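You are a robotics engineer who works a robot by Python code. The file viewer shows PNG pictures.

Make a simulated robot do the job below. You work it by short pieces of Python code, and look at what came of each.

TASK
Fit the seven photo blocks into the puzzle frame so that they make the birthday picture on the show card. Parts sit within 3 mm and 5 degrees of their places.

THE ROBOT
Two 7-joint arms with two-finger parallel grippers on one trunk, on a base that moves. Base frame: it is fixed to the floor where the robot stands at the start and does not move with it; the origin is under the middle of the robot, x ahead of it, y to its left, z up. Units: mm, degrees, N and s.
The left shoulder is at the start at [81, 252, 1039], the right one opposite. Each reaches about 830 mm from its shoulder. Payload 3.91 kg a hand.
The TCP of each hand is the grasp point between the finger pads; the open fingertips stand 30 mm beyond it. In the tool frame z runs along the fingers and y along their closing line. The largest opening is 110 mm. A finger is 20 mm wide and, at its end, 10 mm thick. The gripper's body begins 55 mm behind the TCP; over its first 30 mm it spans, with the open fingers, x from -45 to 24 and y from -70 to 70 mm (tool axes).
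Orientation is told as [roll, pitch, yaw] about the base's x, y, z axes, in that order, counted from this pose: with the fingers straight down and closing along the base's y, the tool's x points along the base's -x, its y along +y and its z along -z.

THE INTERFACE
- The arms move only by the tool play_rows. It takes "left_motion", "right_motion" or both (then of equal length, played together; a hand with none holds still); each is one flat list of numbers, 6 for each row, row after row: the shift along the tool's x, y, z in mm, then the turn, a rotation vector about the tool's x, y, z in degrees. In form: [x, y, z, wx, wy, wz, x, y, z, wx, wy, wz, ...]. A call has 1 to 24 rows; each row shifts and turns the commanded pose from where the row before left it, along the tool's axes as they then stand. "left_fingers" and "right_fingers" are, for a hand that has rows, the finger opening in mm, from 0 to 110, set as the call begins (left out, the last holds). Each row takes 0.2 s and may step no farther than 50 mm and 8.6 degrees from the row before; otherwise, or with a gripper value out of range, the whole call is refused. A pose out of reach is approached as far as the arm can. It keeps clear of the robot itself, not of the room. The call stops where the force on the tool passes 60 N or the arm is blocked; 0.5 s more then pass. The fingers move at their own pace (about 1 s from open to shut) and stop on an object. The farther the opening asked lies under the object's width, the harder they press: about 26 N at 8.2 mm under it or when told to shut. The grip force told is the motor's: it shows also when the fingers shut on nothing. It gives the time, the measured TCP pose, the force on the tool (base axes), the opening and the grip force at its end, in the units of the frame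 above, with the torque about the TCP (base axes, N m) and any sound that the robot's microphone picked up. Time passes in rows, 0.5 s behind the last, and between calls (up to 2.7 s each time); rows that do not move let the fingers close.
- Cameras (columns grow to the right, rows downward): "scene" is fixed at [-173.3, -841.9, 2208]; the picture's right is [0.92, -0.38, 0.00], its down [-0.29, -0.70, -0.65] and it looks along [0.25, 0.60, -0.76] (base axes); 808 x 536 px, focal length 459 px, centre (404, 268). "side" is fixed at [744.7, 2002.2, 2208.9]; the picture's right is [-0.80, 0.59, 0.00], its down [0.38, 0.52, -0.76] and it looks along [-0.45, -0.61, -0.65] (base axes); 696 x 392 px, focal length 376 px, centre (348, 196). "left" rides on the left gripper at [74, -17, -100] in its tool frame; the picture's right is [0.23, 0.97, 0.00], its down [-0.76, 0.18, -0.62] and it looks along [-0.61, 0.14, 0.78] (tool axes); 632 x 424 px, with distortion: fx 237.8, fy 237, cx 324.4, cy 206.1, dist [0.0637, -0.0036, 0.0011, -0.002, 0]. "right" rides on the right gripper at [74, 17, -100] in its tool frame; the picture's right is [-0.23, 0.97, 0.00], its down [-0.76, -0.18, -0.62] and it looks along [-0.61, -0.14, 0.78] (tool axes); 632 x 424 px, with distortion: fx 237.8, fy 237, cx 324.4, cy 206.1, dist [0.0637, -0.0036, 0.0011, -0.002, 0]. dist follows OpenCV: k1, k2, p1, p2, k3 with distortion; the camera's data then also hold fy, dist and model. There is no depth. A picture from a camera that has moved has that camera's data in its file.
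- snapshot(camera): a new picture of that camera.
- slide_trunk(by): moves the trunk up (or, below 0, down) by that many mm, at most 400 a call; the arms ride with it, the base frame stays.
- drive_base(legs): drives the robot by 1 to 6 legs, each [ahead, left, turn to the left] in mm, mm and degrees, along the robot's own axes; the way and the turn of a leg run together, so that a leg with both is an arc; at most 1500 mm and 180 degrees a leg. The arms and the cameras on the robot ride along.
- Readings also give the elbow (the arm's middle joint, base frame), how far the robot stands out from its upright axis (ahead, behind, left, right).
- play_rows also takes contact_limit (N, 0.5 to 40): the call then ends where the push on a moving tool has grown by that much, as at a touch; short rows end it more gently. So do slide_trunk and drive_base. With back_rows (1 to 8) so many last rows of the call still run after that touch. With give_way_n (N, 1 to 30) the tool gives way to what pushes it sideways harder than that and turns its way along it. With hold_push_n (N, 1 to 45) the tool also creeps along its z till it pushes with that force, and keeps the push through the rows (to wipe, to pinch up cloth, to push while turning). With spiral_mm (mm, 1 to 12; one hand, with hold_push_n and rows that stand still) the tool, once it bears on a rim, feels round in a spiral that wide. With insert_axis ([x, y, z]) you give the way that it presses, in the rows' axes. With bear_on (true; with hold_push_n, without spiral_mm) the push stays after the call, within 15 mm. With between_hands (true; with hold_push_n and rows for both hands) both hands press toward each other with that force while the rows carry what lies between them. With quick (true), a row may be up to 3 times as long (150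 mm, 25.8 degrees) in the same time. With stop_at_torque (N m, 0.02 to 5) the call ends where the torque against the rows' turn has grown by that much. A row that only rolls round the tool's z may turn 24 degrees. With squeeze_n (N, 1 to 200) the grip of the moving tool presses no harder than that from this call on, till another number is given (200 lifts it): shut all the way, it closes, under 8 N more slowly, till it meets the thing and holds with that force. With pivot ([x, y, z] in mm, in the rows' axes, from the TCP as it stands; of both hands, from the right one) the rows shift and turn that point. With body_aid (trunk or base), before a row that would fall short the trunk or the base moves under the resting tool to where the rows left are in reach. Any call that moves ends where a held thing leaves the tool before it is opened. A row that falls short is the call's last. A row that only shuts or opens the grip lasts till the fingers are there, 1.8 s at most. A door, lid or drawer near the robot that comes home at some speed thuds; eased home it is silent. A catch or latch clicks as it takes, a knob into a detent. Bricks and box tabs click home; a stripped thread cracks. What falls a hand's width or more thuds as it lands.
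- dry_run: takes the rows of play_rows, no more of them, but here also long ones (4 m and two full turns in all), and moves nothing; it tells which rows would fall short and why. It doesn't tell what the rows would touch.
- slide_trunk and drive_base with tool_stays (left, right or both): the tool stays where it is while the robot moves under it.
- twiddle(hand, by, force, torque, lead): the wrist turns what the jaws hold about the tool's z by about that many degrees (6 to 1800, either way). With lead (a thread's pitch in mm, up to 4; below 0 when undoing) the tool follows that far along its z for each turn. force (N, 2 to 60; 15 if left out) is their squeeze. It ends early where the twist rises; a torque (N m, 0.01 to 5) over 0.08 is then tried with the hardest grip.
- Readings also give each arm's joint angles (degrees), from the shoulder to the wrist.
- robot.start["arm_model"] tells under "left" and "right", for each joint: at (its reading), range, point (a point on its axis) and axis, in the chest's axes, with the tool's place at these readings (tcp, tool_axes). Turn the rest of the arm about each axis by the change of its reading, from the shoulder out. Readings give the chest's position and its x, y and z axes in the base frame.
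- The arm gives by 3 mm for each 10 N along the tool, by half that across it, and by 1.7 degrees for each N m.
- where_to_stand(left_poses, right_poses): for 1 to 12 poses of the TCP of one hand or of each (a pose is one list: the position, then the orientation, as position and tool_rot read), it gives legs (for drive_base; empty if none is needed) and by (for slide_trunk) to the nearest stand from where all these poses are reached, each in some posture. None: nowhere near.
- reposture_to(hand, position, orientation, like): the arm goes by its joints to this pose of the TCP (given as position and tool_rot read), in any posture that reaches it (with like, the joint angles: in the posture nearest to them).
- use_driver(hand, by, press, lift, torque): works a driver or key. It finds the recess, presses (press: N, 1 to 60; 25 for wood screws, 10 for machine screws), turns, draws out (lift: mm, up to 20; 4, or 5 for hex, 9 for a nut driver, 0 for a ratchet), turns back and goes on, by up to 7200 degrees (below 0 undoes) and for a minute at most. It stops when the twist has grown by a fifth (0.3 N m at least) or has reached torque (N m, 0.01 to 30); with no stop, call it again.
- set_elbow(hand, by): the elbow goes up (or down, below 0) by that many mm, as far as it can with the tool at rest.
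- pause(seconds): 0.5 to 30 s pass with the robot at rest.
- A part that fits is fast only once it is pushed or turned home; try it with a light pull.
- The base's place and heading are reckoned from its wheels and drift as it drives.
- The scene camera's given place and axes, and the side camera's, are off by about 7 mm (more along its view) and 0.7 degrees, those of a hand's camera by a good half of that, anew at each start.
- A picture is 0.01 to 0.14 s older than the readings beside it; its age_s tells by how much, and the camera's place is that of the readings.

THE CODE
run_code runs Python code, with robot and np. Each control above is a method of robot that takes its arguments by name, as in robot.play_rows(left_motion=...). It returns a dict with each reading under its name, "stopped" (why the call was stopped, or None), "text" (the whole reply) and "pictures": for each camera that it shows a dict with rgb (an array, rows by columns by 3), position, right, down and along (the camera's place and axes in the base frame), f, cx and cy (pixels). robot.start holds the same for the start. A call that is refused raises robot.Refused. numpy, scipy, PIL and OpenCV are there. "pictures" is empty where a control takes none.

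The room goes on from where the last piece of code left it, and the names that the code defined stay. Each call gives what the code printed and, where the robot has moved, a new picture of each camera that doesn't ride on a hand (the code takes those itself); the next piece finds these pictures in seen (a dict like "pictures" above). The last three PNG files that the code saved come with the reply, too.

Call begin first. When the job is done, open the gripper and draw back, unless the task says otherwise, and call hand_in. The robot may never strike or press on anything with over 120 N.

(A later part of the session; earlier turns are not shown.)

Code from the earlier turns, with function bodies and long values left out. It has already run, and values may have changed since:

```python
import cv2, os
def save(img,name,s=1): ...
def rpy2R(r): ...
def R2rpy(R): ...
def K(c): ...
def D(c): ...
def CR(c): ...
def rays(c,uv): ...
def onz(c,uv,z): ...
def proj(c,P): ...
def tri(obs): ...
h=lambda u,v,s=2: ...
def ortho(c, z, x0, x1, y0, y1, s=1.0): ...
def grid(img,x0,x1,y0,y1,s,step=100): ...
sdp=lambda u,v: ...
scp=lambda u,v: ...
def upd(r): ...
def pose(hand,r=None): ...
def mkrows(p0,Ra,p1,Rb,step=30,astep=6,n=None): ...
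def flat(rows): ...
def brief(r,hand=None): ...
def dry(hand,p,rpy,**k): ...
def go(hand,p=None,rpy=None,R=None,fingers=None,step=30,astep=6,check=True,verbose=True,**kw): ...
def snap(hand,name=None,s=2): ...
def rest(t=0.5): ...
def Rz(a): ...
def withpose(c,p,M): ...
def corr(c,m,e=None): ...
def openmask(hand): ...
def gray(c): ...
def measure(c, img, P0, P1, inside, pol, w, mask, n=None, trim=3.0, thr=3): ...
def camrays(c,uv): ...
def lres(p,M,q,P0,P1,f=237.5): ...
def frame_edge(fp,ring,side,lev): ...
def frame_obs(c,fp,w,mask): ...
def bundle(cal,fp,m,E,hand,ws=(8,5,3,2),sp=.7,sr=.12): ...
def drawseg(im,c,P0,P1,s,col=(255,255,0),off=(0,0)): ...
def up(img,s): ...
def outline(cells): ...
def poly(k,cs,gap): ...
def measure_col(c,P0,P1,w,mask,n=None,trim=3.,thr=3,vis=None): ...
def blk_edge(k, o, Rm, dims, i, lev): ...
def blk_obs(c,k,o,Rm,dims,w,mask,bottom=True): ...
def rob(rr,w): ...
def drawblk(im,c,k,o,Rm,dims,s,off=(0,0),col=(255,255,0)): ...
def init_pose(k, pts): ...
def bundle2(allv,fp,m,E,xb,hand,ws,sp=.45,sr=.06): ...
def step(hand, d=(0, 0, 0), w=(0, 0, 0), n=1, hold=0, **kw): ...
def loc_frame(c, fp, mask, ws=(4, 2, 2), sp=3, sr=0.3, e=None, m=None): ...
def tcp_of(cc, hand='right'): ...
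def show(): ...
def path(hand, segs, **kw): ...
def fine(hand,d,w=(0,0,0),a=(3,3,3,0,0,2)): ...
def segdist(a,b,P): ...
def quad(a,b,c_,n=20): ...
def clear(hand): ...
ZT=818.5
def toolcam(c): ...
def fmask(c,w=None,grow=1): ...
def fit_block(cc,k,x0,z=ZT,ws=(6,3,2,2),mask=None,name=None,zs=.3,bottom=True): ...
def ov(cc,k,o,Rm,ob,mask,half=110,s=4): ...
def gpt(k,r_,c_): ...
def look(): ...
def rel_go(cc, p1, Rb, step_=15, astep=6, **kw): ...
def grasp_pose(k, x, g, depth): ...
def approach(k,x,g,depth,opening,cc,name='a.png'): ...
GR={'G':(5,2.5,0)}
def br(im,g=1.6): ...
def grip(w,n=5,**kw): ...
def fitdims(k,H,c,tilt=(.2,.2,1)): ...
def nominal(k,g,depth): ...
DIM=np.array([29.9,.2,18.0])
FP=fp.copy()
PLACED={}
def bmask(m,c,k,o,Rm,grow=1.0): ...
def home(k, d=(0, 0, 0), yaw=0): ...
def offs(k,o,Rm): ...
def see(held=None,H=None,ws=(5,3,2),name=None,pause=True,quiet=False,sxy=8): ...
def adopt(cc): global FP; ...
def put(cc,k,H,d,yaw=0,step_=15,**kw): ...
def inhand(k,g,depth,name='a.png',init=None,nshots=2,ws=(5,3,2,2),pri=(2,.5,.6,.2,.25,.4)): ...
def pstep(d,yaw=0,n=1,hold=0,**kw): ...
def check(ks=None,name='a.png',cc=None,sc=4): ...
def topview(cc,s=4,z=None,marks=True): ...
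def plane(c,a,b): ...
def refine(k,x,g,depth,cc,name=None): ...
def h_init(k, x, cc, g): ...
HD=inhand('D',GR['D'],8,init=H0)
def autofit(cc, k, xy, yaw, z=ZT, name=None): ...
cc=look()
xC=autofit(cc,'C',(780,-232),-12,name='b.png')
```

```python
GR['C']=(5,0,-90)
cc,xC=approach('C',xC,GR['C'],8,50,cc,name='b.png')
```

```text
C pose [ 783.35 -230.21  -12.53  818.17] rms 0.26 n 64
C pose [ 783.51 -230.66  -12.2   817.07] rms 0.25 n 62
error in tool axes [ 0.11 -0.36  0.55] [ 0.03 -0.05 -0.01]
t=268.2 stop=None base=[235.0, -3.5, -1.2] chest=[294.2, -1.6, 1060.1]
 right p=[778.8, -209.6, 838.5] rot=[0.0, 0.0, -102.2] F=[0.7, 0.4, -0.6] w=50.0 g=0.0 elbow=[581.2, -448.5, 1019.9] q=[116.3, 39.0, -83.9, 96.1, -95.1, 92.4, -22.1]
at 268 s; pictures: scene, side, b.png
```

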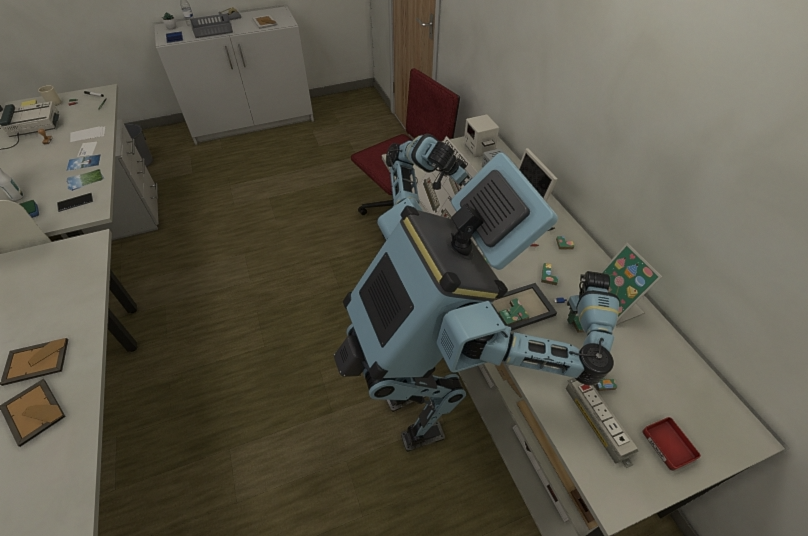

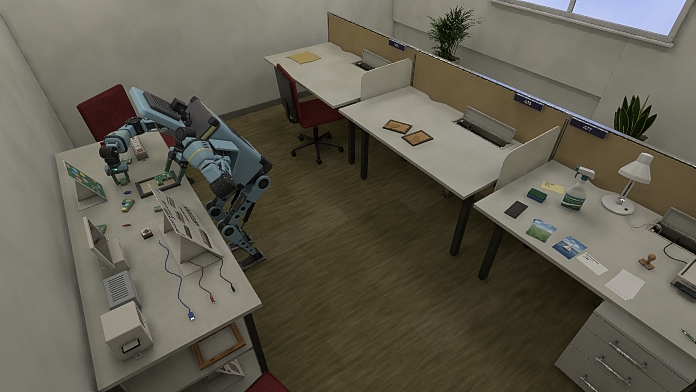

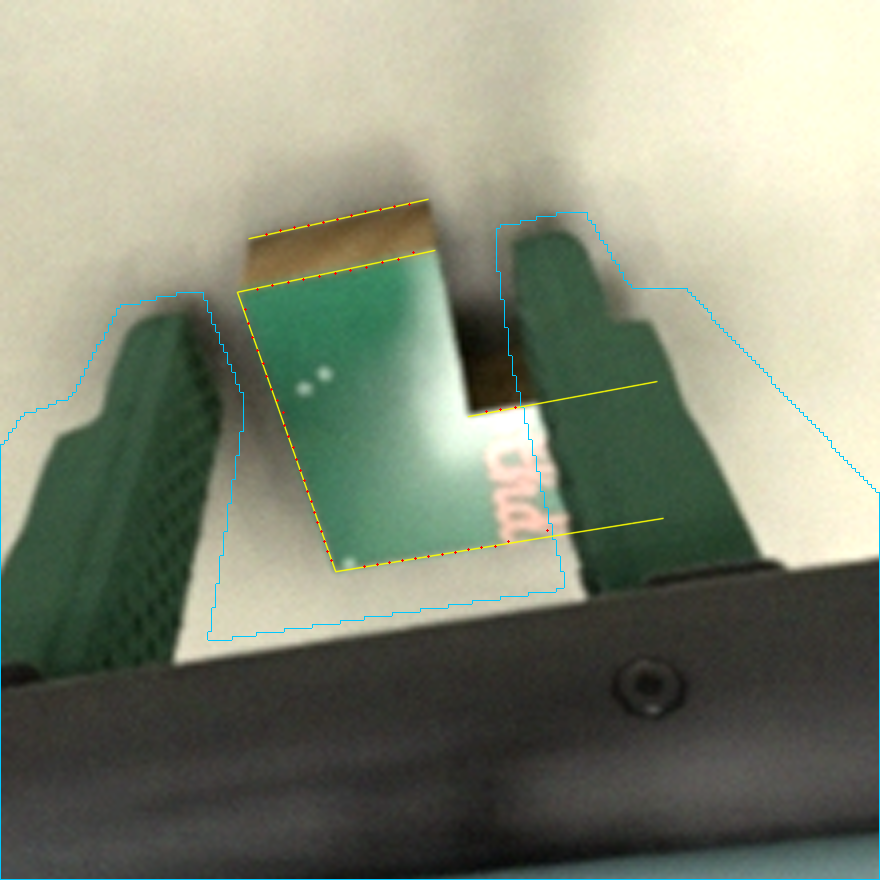

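```python
H0=h_init('C',xC,cc,GR['C'])
grip(18)
step('right',(0,0,10),n=3);step('right',(-10,0,70),n=6)
HC=inhand('C',GR['C'],8,init=H0,name='b.png')
r=upd(robot.drive_base(legs=[[-70,0,0]]))
go('right',[565,-65,915],[0,0,-91.8])
cc=see('C',HC,ws=(9,6,3,2),name='a.png');adopt(cc)
```

```text
grip depth 7.45
width 28.2 grip 25.2 F [0.02, -0.09, -0.26] None
in hand off [-0.23 -0.    0.17 -0.    0.07  0.03] sd [0.28 0.19 0.42 0.2  0.22 0.35] rms 0.1 45
t=276.3 stop=None base=[160.7, 1.1, -1.0] chest=[222.6, -1.4, 1061.8]
 right p=[565.7, -64.7, 914.9] rot=[-0.1, -0.2, -91.7] F=[0.0, 0.8, -0.4] w=28.2 g=26.0 elbow=[550.0, -367.3, 1053.5] q=[122.3, 24.0, -79.7, 117.4, -85.8, 99.3, 4.3]
  frame fit e [ 0.03  0.26  0.54  0.04  0.01 -0.08] sd [0.34 0.21 0.14 0.04] rms 0.15 223
C off (X,Y,z,rx,ry,yaw) [ 24.6  -33.4   62.5    0.02   0.04   0.01] F [0.3, -0.25, -0.28] M [-0.02, 0.0, 0.02]
frame now [615.96 -77.46  -1.72]
at 277 s; pictures: scene, side, b.png, a.png
```

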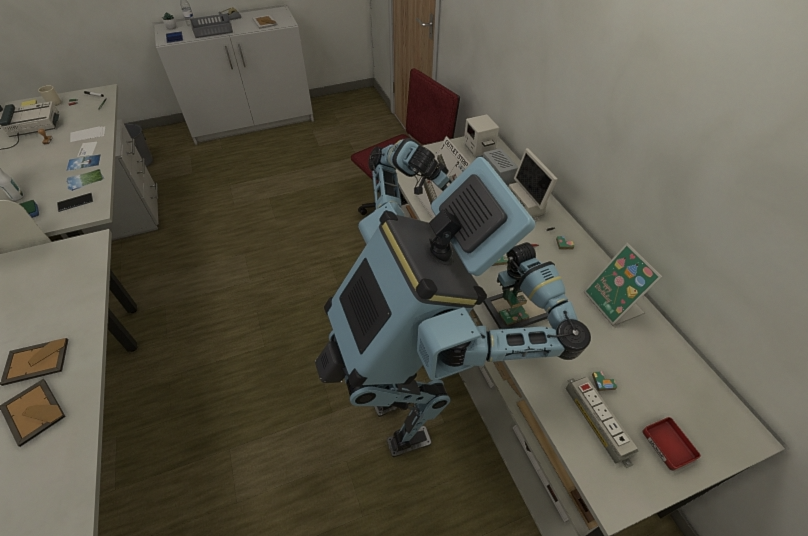

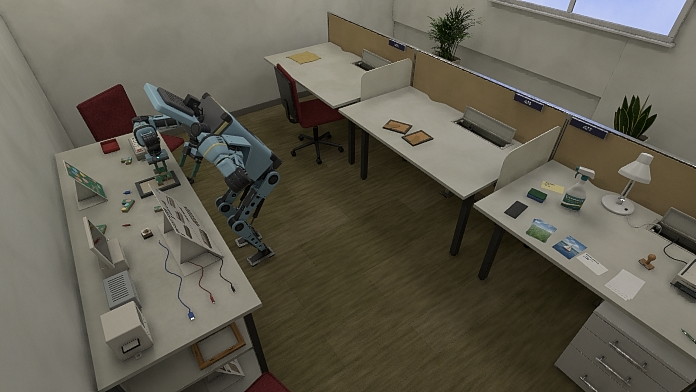

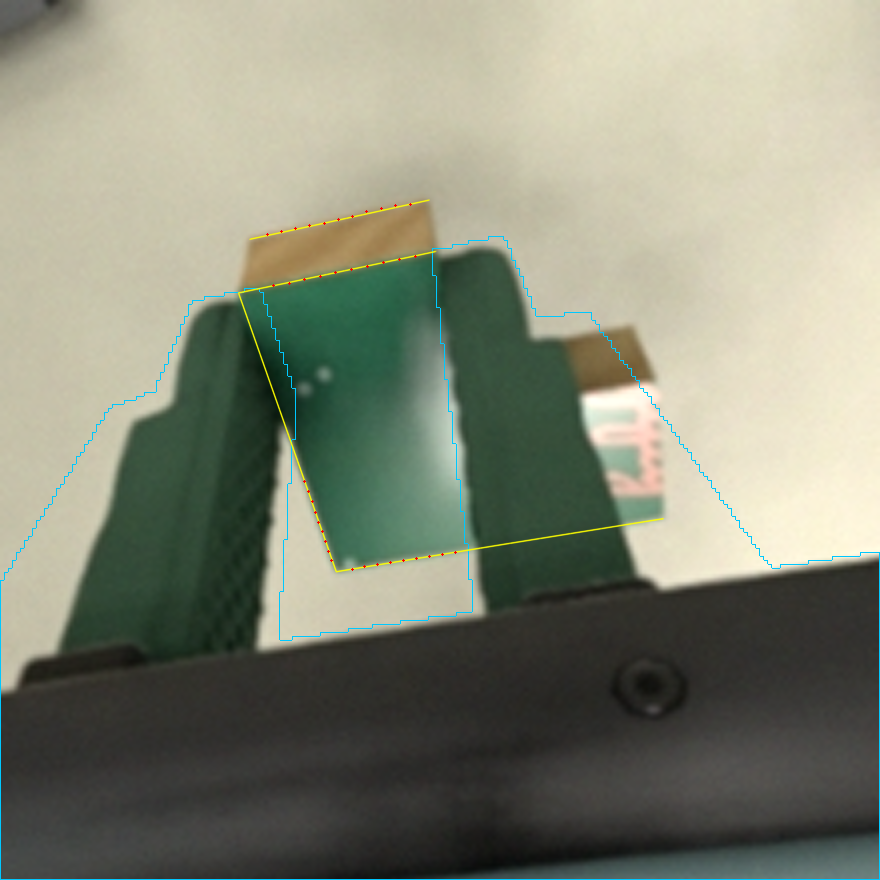

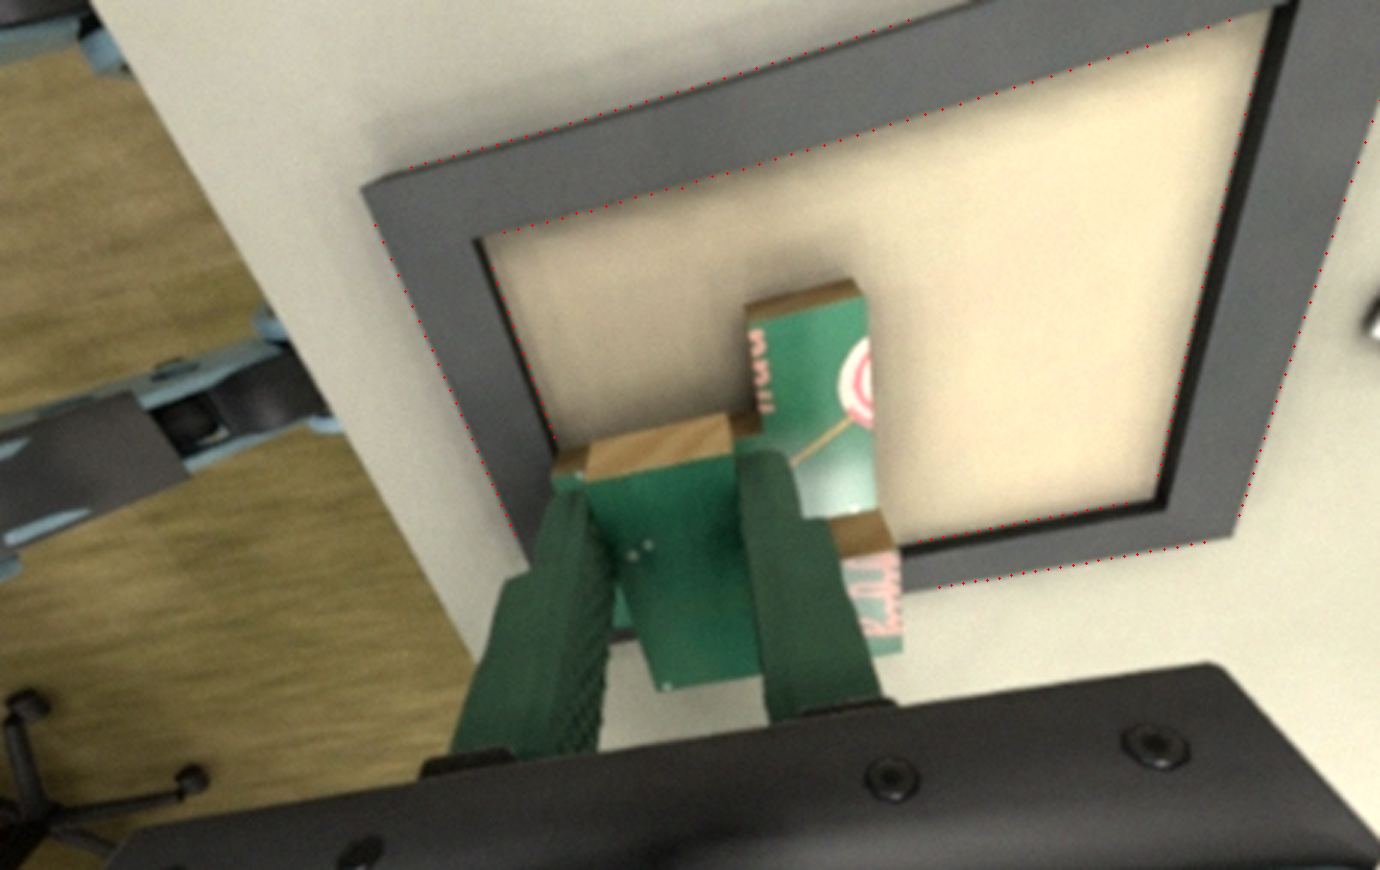

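```python
cc=see('C',HC,pause=False,quiet=True)
put(cc,'C',HC,(0.3,2.5,24))
cc=see('C',HC,sxy=1)
put(cc,'C',HC,(0.3,2.5,11),step_=2.5,contact_limit=2.5)
cc=see('C',HC,sxy=1)
pstep((0.8-cc['off'][0],-cc['off'][1]-1.6,0),n=5,contact_limit=2)
cc=see('C',HC,name='a.png',sxy=1)
```

```text
C off (X,Y,z,rx,ry,yaw) [ 24.6  -33.41  62.5    0.02   0.05   0.01] F [0.3, -0.25, -0.28] M [-0.02, 0.0, 0.02]
  frame fit e [-0.05 -0.07  0.95  0.01 -0.01 -0.02] sd [0.31 0.19 0.21 0.04] rms 0.19 165
C off (X,Y,z,rx,ry,yaw) [-0.77  2.53 24.28  0.09  0.01  0.06] F [0.06, -0.02, 0.0] M [0.02, -0.01, 0.0]
  frame fit e [-0.69  0.15  1.62  0.04 -0.   -0.02] sd [0.3  0.17 0.19 0.04] rms 0.21 153
C off (X,Y,z,rx,ry,yaw) [ 0.51  2.07 10.85  0.03  0.04  0.05] F [-0.35, -0.02, -0.09] M [0.0, -0.01, 0.01]
  frame fit e [ 0.67  0.32 -0.07  0.1   0.01 -0.03] sd [0.29 0.17 0.18 0.04] rms 0.2 156
C off (X,Y,z,rx,ry,yaw) [ 1.28 -1.43 10.76  0.03  0.07  0.03] F [0.03, -0.51, -0.53] M [0.04, -0.01, 0.01]
at 282 s; pictures: scene, side, a.png
```

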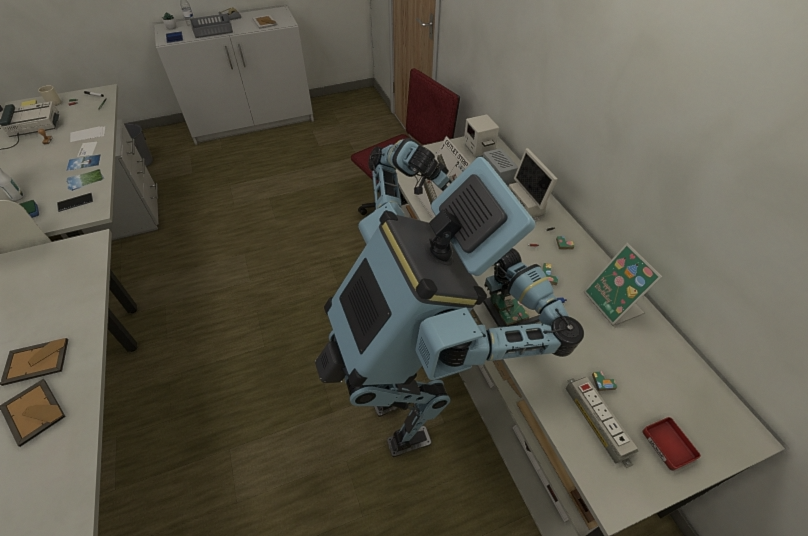

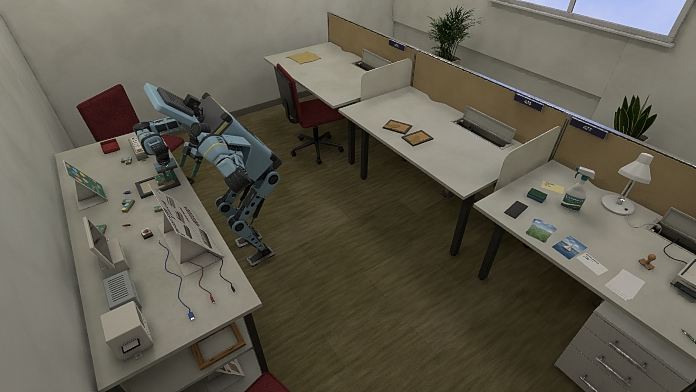

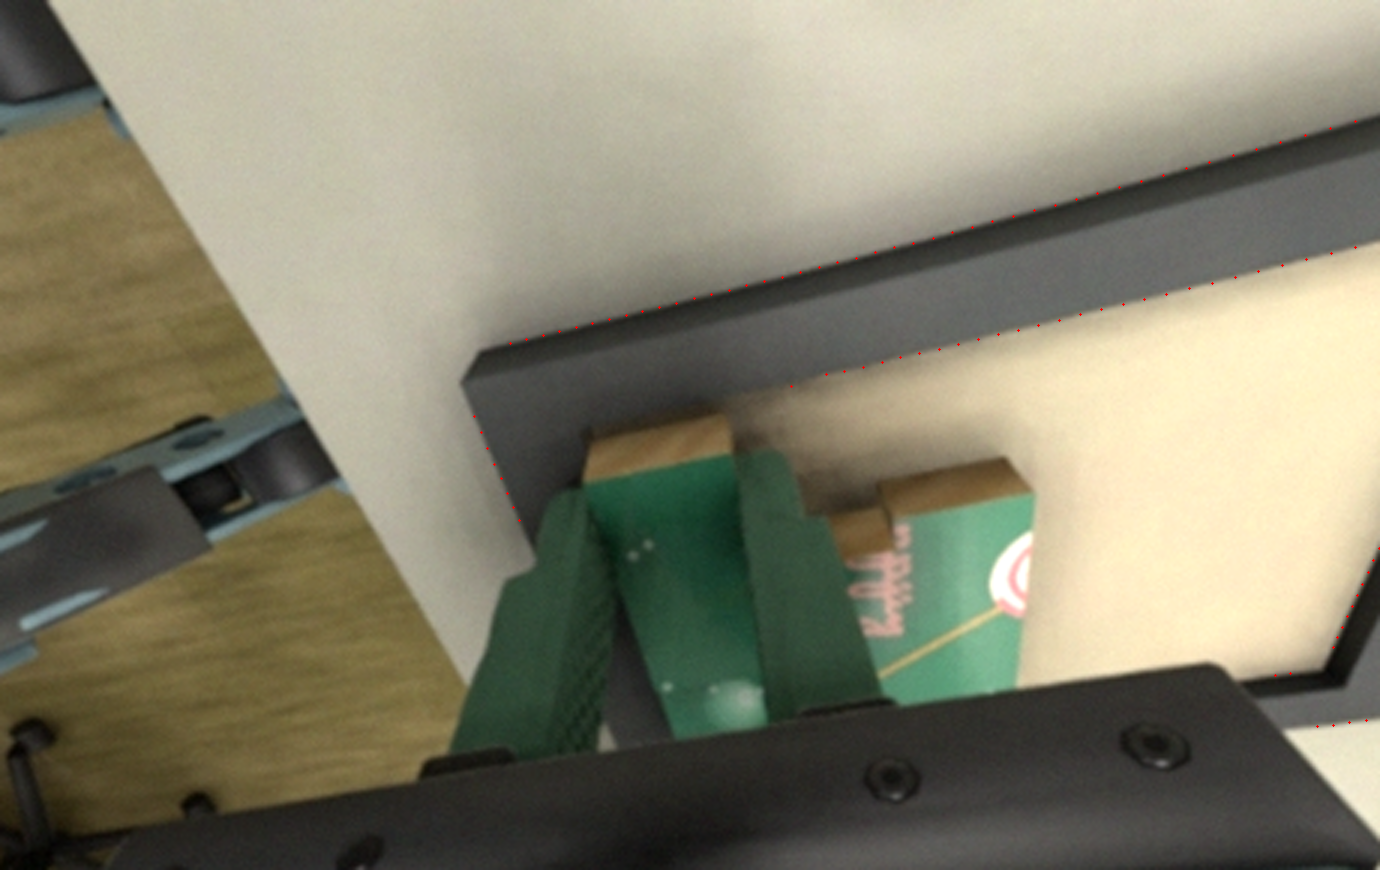

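```python
pstep((0,0,2.5-cc['off'][2]),n=7,contact_limit=3)
cc=see('C',HC,sxy=1)
pstep((0,-1.2,0),n=2,contact_limit=2)
cc=see('C',HC,sxy=1)
pstep((-cc['off'][0]-1.2,0,0),n=3,contact_limit=2)
cc=see('C',HC,name='a.png',sxy=1)
```

```text
frame fit e [ 0.38 -0.12  0.07  0.06  0.   -0.04] sd [0.29 0.16 0.18 0.04] rms 0.18 147
C off (X,Y,z,rx,ry,yaw) [ 1.38 -1.46  2.84  0.08  0.11  0.02] F [0.31, -0.28, -0.05] M [0.02, -0.01, 0.02]
  frame fit e [ 0.55  0.93  0.45  0.09 -0.01 -0.05] sd [0.29 0.16 0.18 0.04] rms 0.2 149
C off (X,Y,z,rx,ry,yaw) [ 1.18 -2.09  2.98  0.04  0.15  0.01] F [0.25, 0.66, 0.12] M [-0.03, -0.01, 0.05]
  frame fit e [ 0.86 -0.42  0.13  0.09  0.01  0.02] sd [0.29 0.16 0.19 0.04] rms 0.19 148
C off (X,Y,z,rx,ry,yaw) [-0.68 -2.18  2.76  0.15  0.03  0.06] F [1.09, 1.71, -0.37] M [0.07, -0.01, 0.04]
at 287 s; pictures: scene, side, a.png
```

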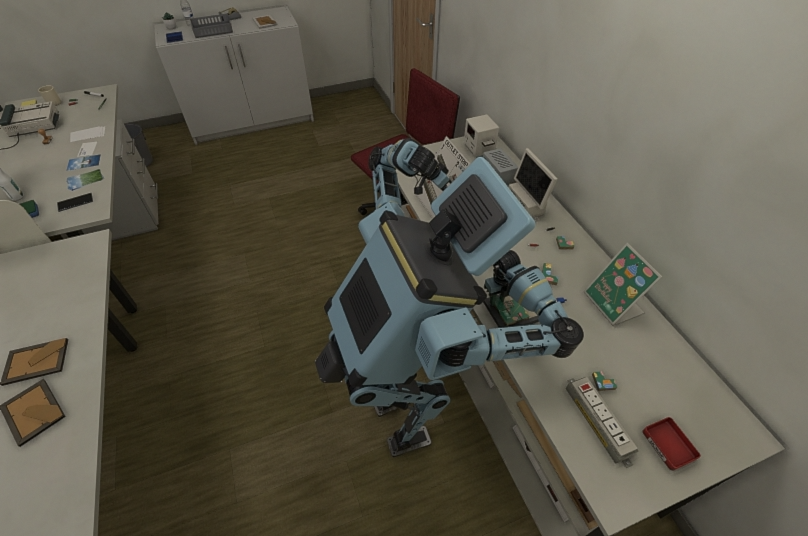

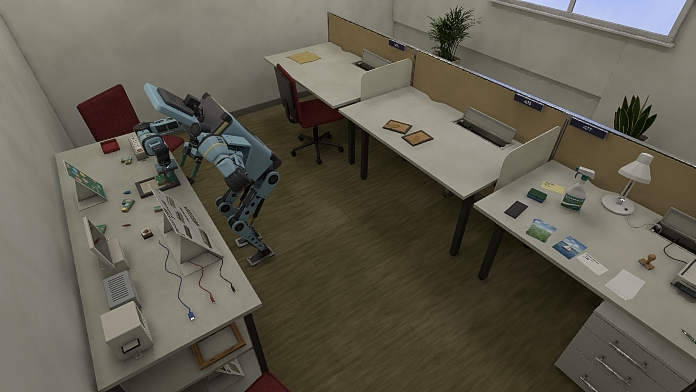

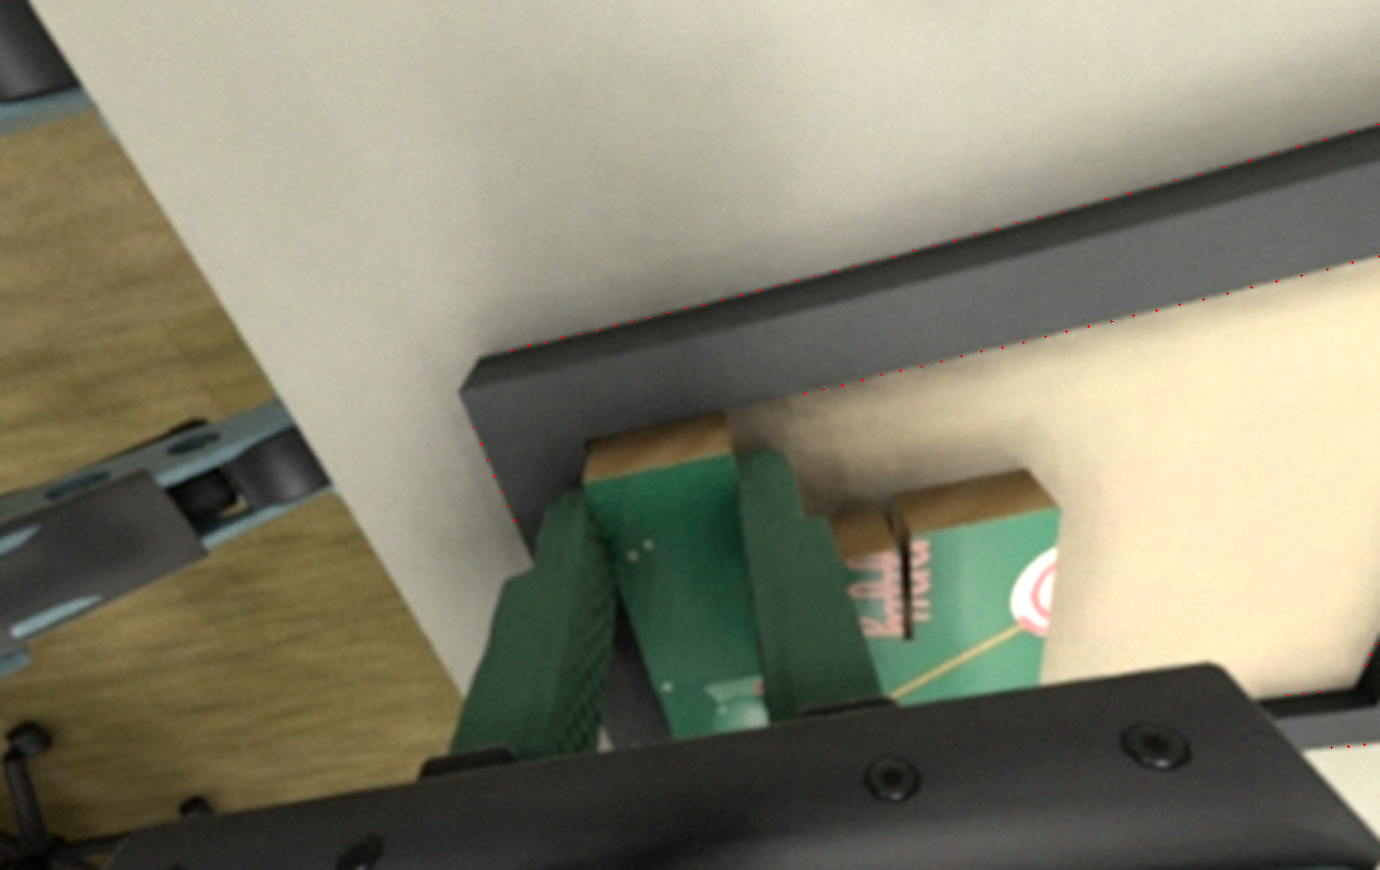

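```python
pstep((0.3,3.0,0),n=3,contact_limit=3)
cc=see('C',HC,sxy=1)
pstep((0,0,-4),n=5,contact_limit=3)
cc=see('C',HC,sxy=1)
```

```text
STOP: stopped in row 3 (right hand): the force on the tool changed by as much as was asked; the 
  frame fit e [ 1.22 -0.76  0.47  0.08 -0.01  0.02] sd [0.29 0.16 0.19 0.04] rms 0.2 146
C off (X,Y,z,rx,ry,yaw) [-1.09 -0.06  2.18  0.1  -0.06  0.06] F [0.57, -0.49, 0.23] M [-0.03, -0.03, -0.01]
  frame fit e [ 0.35 -0.28  1.65  0.05 -0.03  0.04] sd [0.29 0.16 0.19 0.04] rms 0.21 140
C off (X,Y,z,rx,ry,yaw) [-1.02 -0.06 -1.15  0.11 -0.08  0.05] F [-0.03, 0.04, 0.79] M [0.04, -0.04, 0.0]
at 291 s; pictures: scene, side
```

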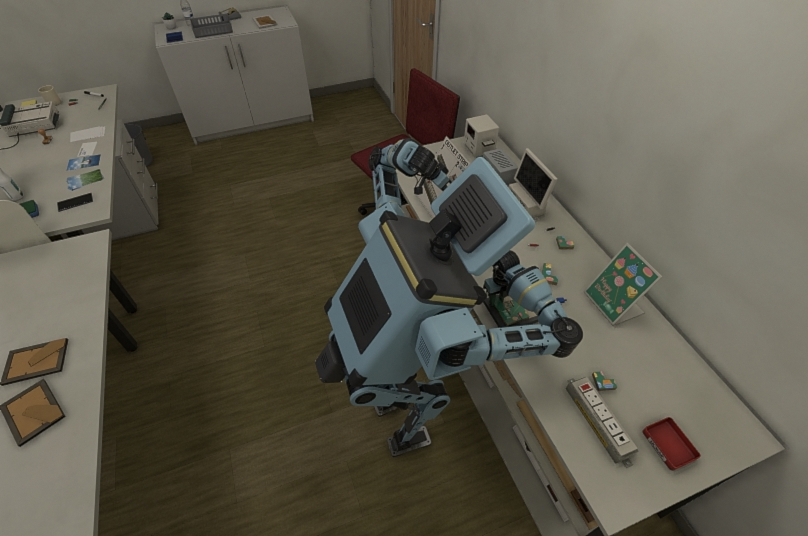

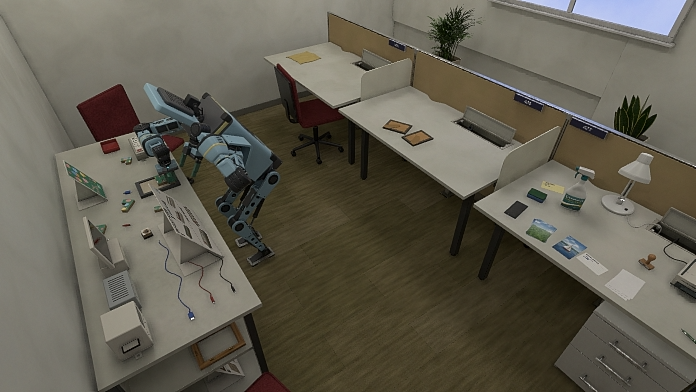

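```python
grip(42);rest()
step('right',(0,0,20),n=3)
PLACED['C']=(-.7,.3,0)
go('right',[580,-90,905],[0,0,-1.8],fingers=110,verbose=False)
cc,out=check()
```

```text
width 42.5 grip 0.0 F [-0.07, 0.08, 0.01] None
  frame fit e [ 0.88 -0.57 -0.47 -0.    0.01  0.11] sd [0.27 0.32 0.15 0.05] rms 0.08 125
G pose [ 549.46 -111.31   -1.7   830.63] rms 0.17 n 46
   -> G [-0.66 -0.95 -0.02  0.03]
D pose [595.27 -92.66  -1.64 830.61] rms 0.29 n 88
   -> D [ 2.21 -0.86 -0.03  0.08]
C pose [551.18 -49.83  -1.69 830.83] rms 0.22 n 44
   -> C [-0.79  0.75  0.18  0.04]
at 297 s; pictures: scene, side, a.png
```

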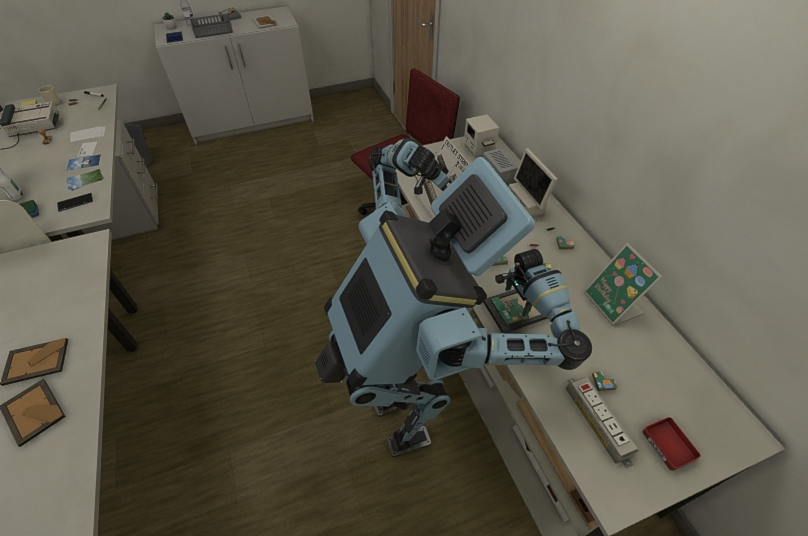

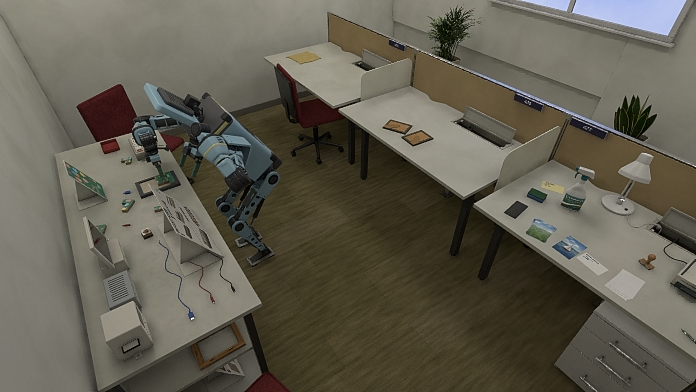

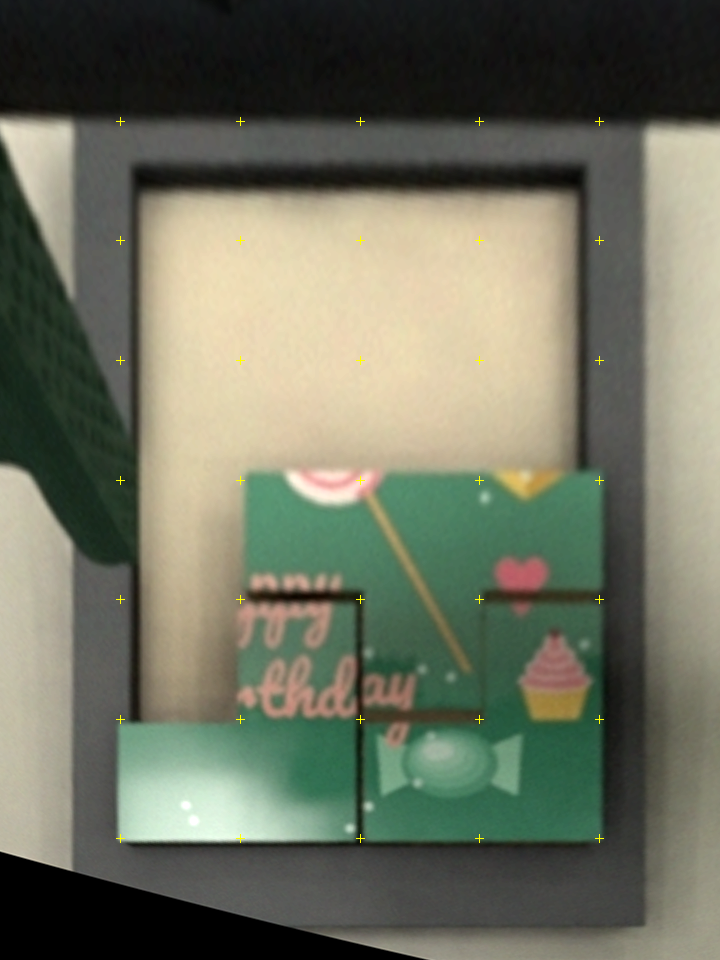

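```python
PLACED.update(G=(-.7,-.9,0),D=(2.2,-.85,0),C=(-.8,.75,0))
g=(3,2,0);Hn=nominal('D',g,7.5)
put(cc,'D',Hn,(2.2,-.85,14),fingers=102)
cc=see();put(cc,'D',Hn,(2.2,-.85,0),step_=3,contact_limit=3)
cc=see();p,Rt=tcp_of(cc);o=offs('D',p+Rt@Hn[0],Rt@Hn[1]);print(np.round(o,2))
grip(78)
HD=(Hn[0]+Hn[1]@[2.2-o[0],0,-o[2]],Hn[1])
cc=see('D',HD,name='a.png')
```

```text
frame fit e [ 0.01  0.3  -0.05 -0.   -0.01  0.06] sd [8.   0.36 0.1  0.06] rms 0.06 81
  frame fit e [ 0.02  0.56 -0.37 -0.   -0.03  0.02] sd [8.   0.35 0.1  0.07] rms 0.1 69
[ 1.1  -1.06 -0.16 -0.06  0.31  0.1 ]
width 88.1 grip 26.2 F [0.16, 0.48, -0.15] None
  frame fit e [ 0.01  0.47 -0.33 -0.   -0.02  0.04] sd [8.   0.35 0.1  0.07] rms 0.08 66
D off (X,Y,z,rx,ry,yaw) [ 2.19 -0.59  0.04 -0.05  0.31  0.12] F [0.18, 0.31, 0.63] M [0.02, 0.01, 0.0]
at 303 s; pictures: scene, side, a.png
```

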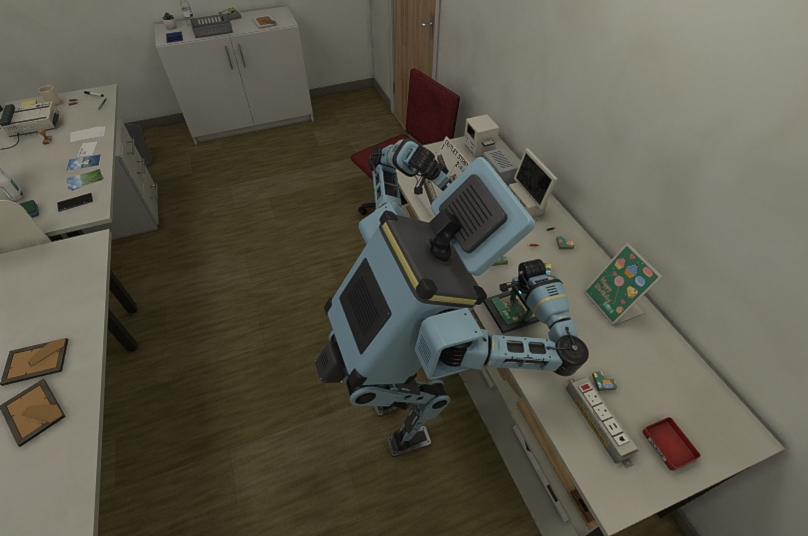

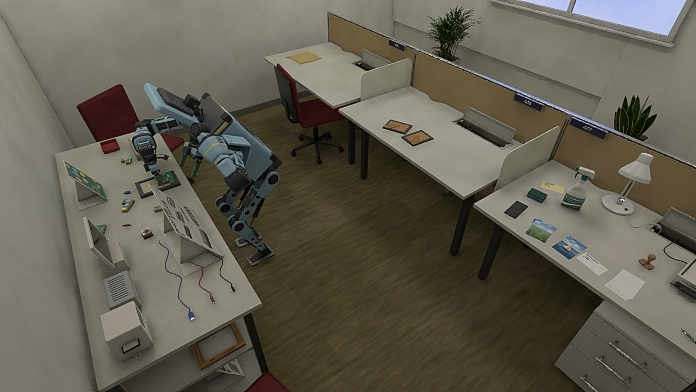

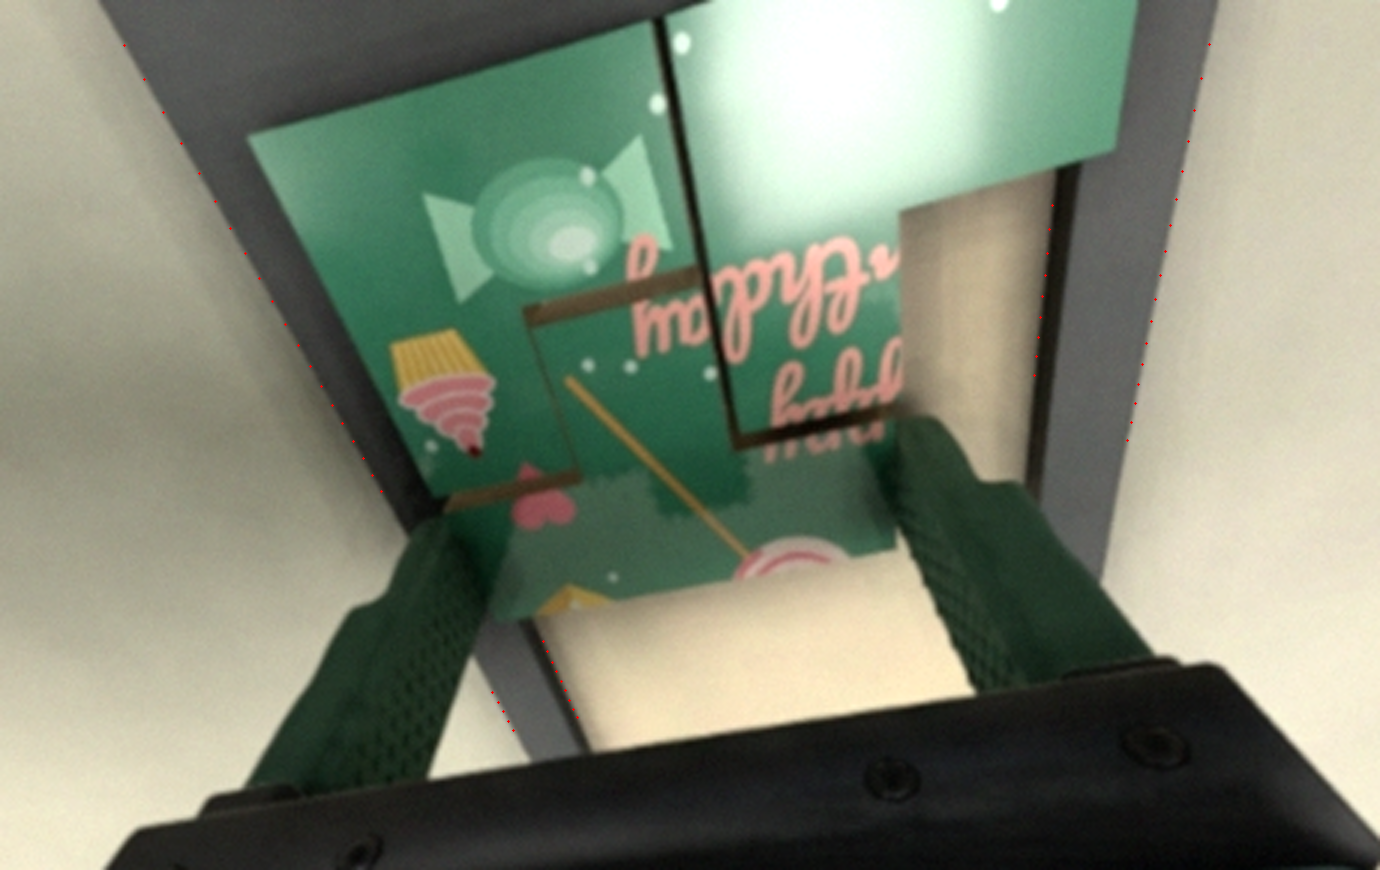

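```python
pstep((-3.4,0,0),n=4,contact_limit=3)
cc=see('D',HD,name='a.png',sxy=.6)
```

```text
frame fit e [-0.03 -0.88 -0.32 -0.05  0.   -0.04] sd [0.6  0.24 0.1  0.07] rms 0.12 63
D off (X,Y,z,rx,ry,yaw) [-0.55 -0.24  0.04 -0.02  0.22  0.16] F [0.14, 0.36, -0.09] M [0.02, 0.0, -0.02]
at 305 s; pictures: scene, side, a.png
```

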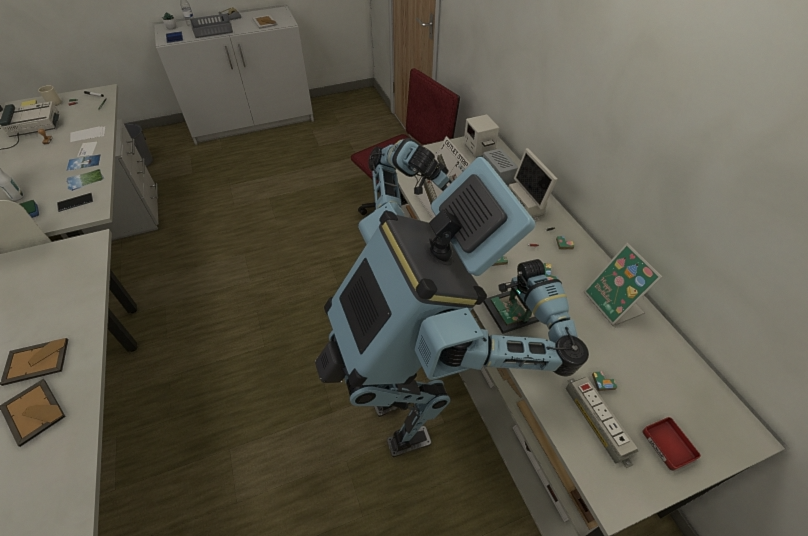

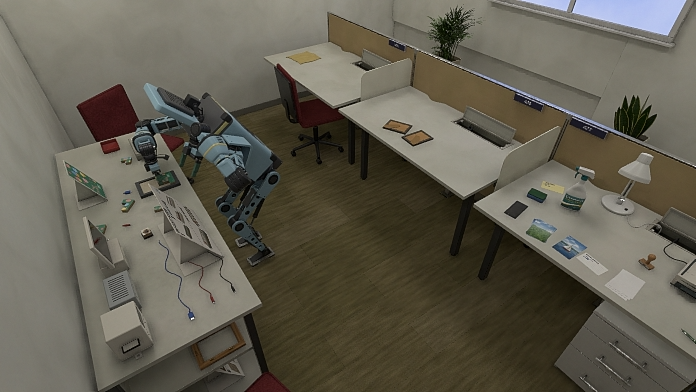

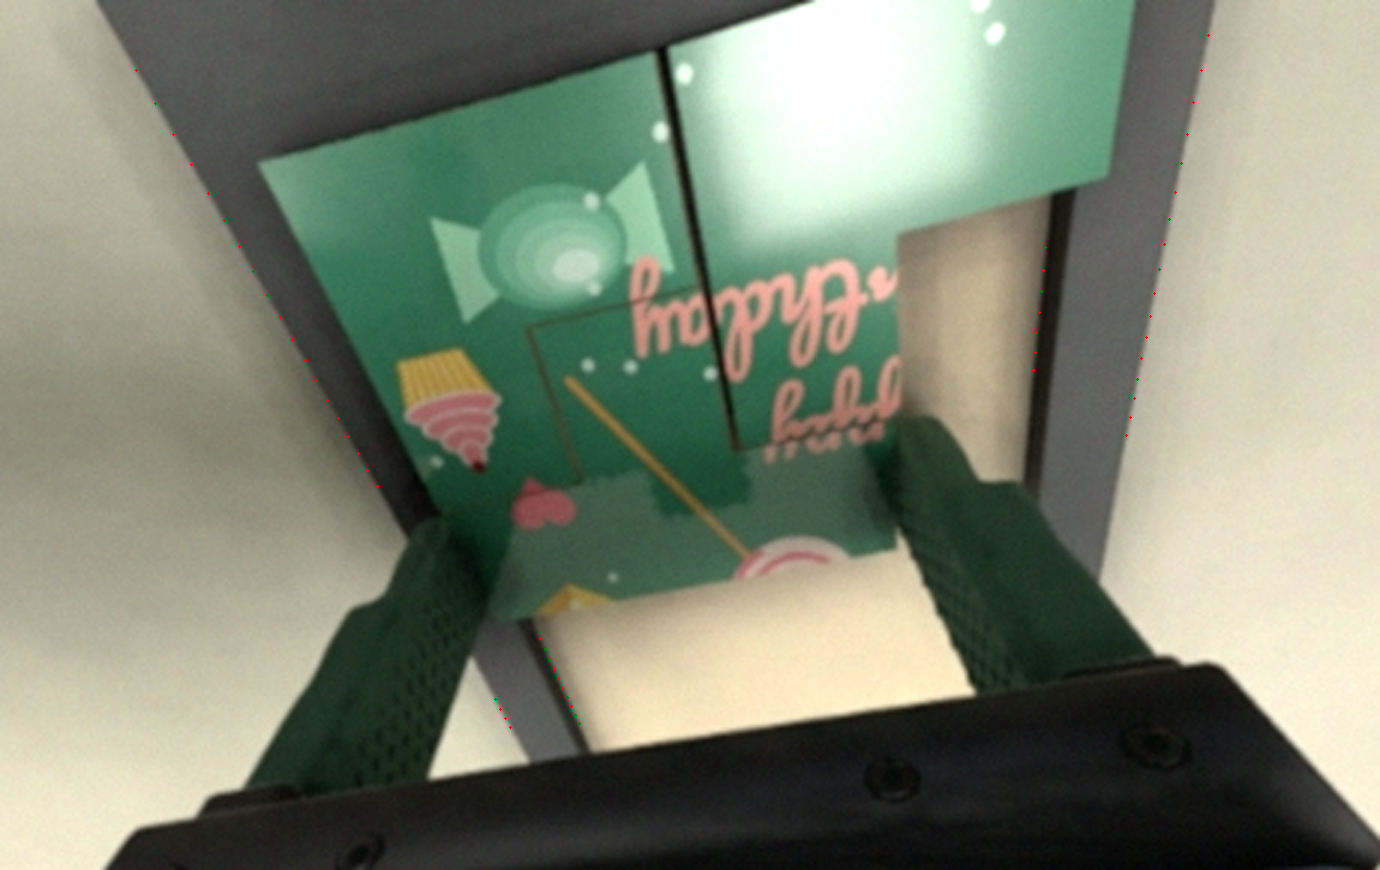

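```python
grip(100);rest()
step('right',(0,0,20),n=3)
PLACED['D']=(-.6,-.4,0)
go('right',[585,-85,905],[0,0,-1.8],fingers=110,verbose=False)
cc,out=check(name='b.png')
go('right',[645,140,895],[0,0,-15],fingers=80);clear('right')
cc=look();xA=autofit(cc,'A',(647,165),165,name='a.png')
```

```text
width 100.3 grip 0.1 F [-0.23, 0.08, 0.04] None
  frame fit e [ 0.93 -0.34  0.87 -0.01 -0.04  0.09] sd [0.23 0.31 0.15 0.05] rms 0.11 139
G pose [ 550.32 -111.29   -1.72  830.65] rms 0.36 n 50
   -> G [ 0.2  -0.9   0.01  0.  ]
D pose [592.32 -92.3   -1.2  830.47] rms 0.45 n 89
   -> D [-0.75 -0.59 -0.17  0.53]
C pose [551.01 -49.66  -1.68 830.54] rms 0.3 n 66
   -> C [-0.98  0.92 -0.11  0.04]
t=311.0 stop=None base=[160.6, 1.1, -1.0] chest=[223.5, -1.7, 1057.6]
 right p=[644.3, 140.2, 895.0] rot=[-0.3, -0.3, -15.0] F=[0.5, -0.7, 0.0] w=79.9 g=0.0 elbow=[552.0, -153.9, 1052.2] q=[123.6, -13.5, -83.5, 66.3, -92.4, 96.3, -86.3]
 axis distances (upper, fore, hand): {'outlet': [449, 147, 144], 'monitor': [625, 376, 348], 'show': [403, 376, 341]}
coarse [648.2 164.8 165. ]
A pose [648.26 164.95 165.27 818.5 ] rms 0.25 n 108
at 311 s; pictures: scene, side, b.png, a.png
```

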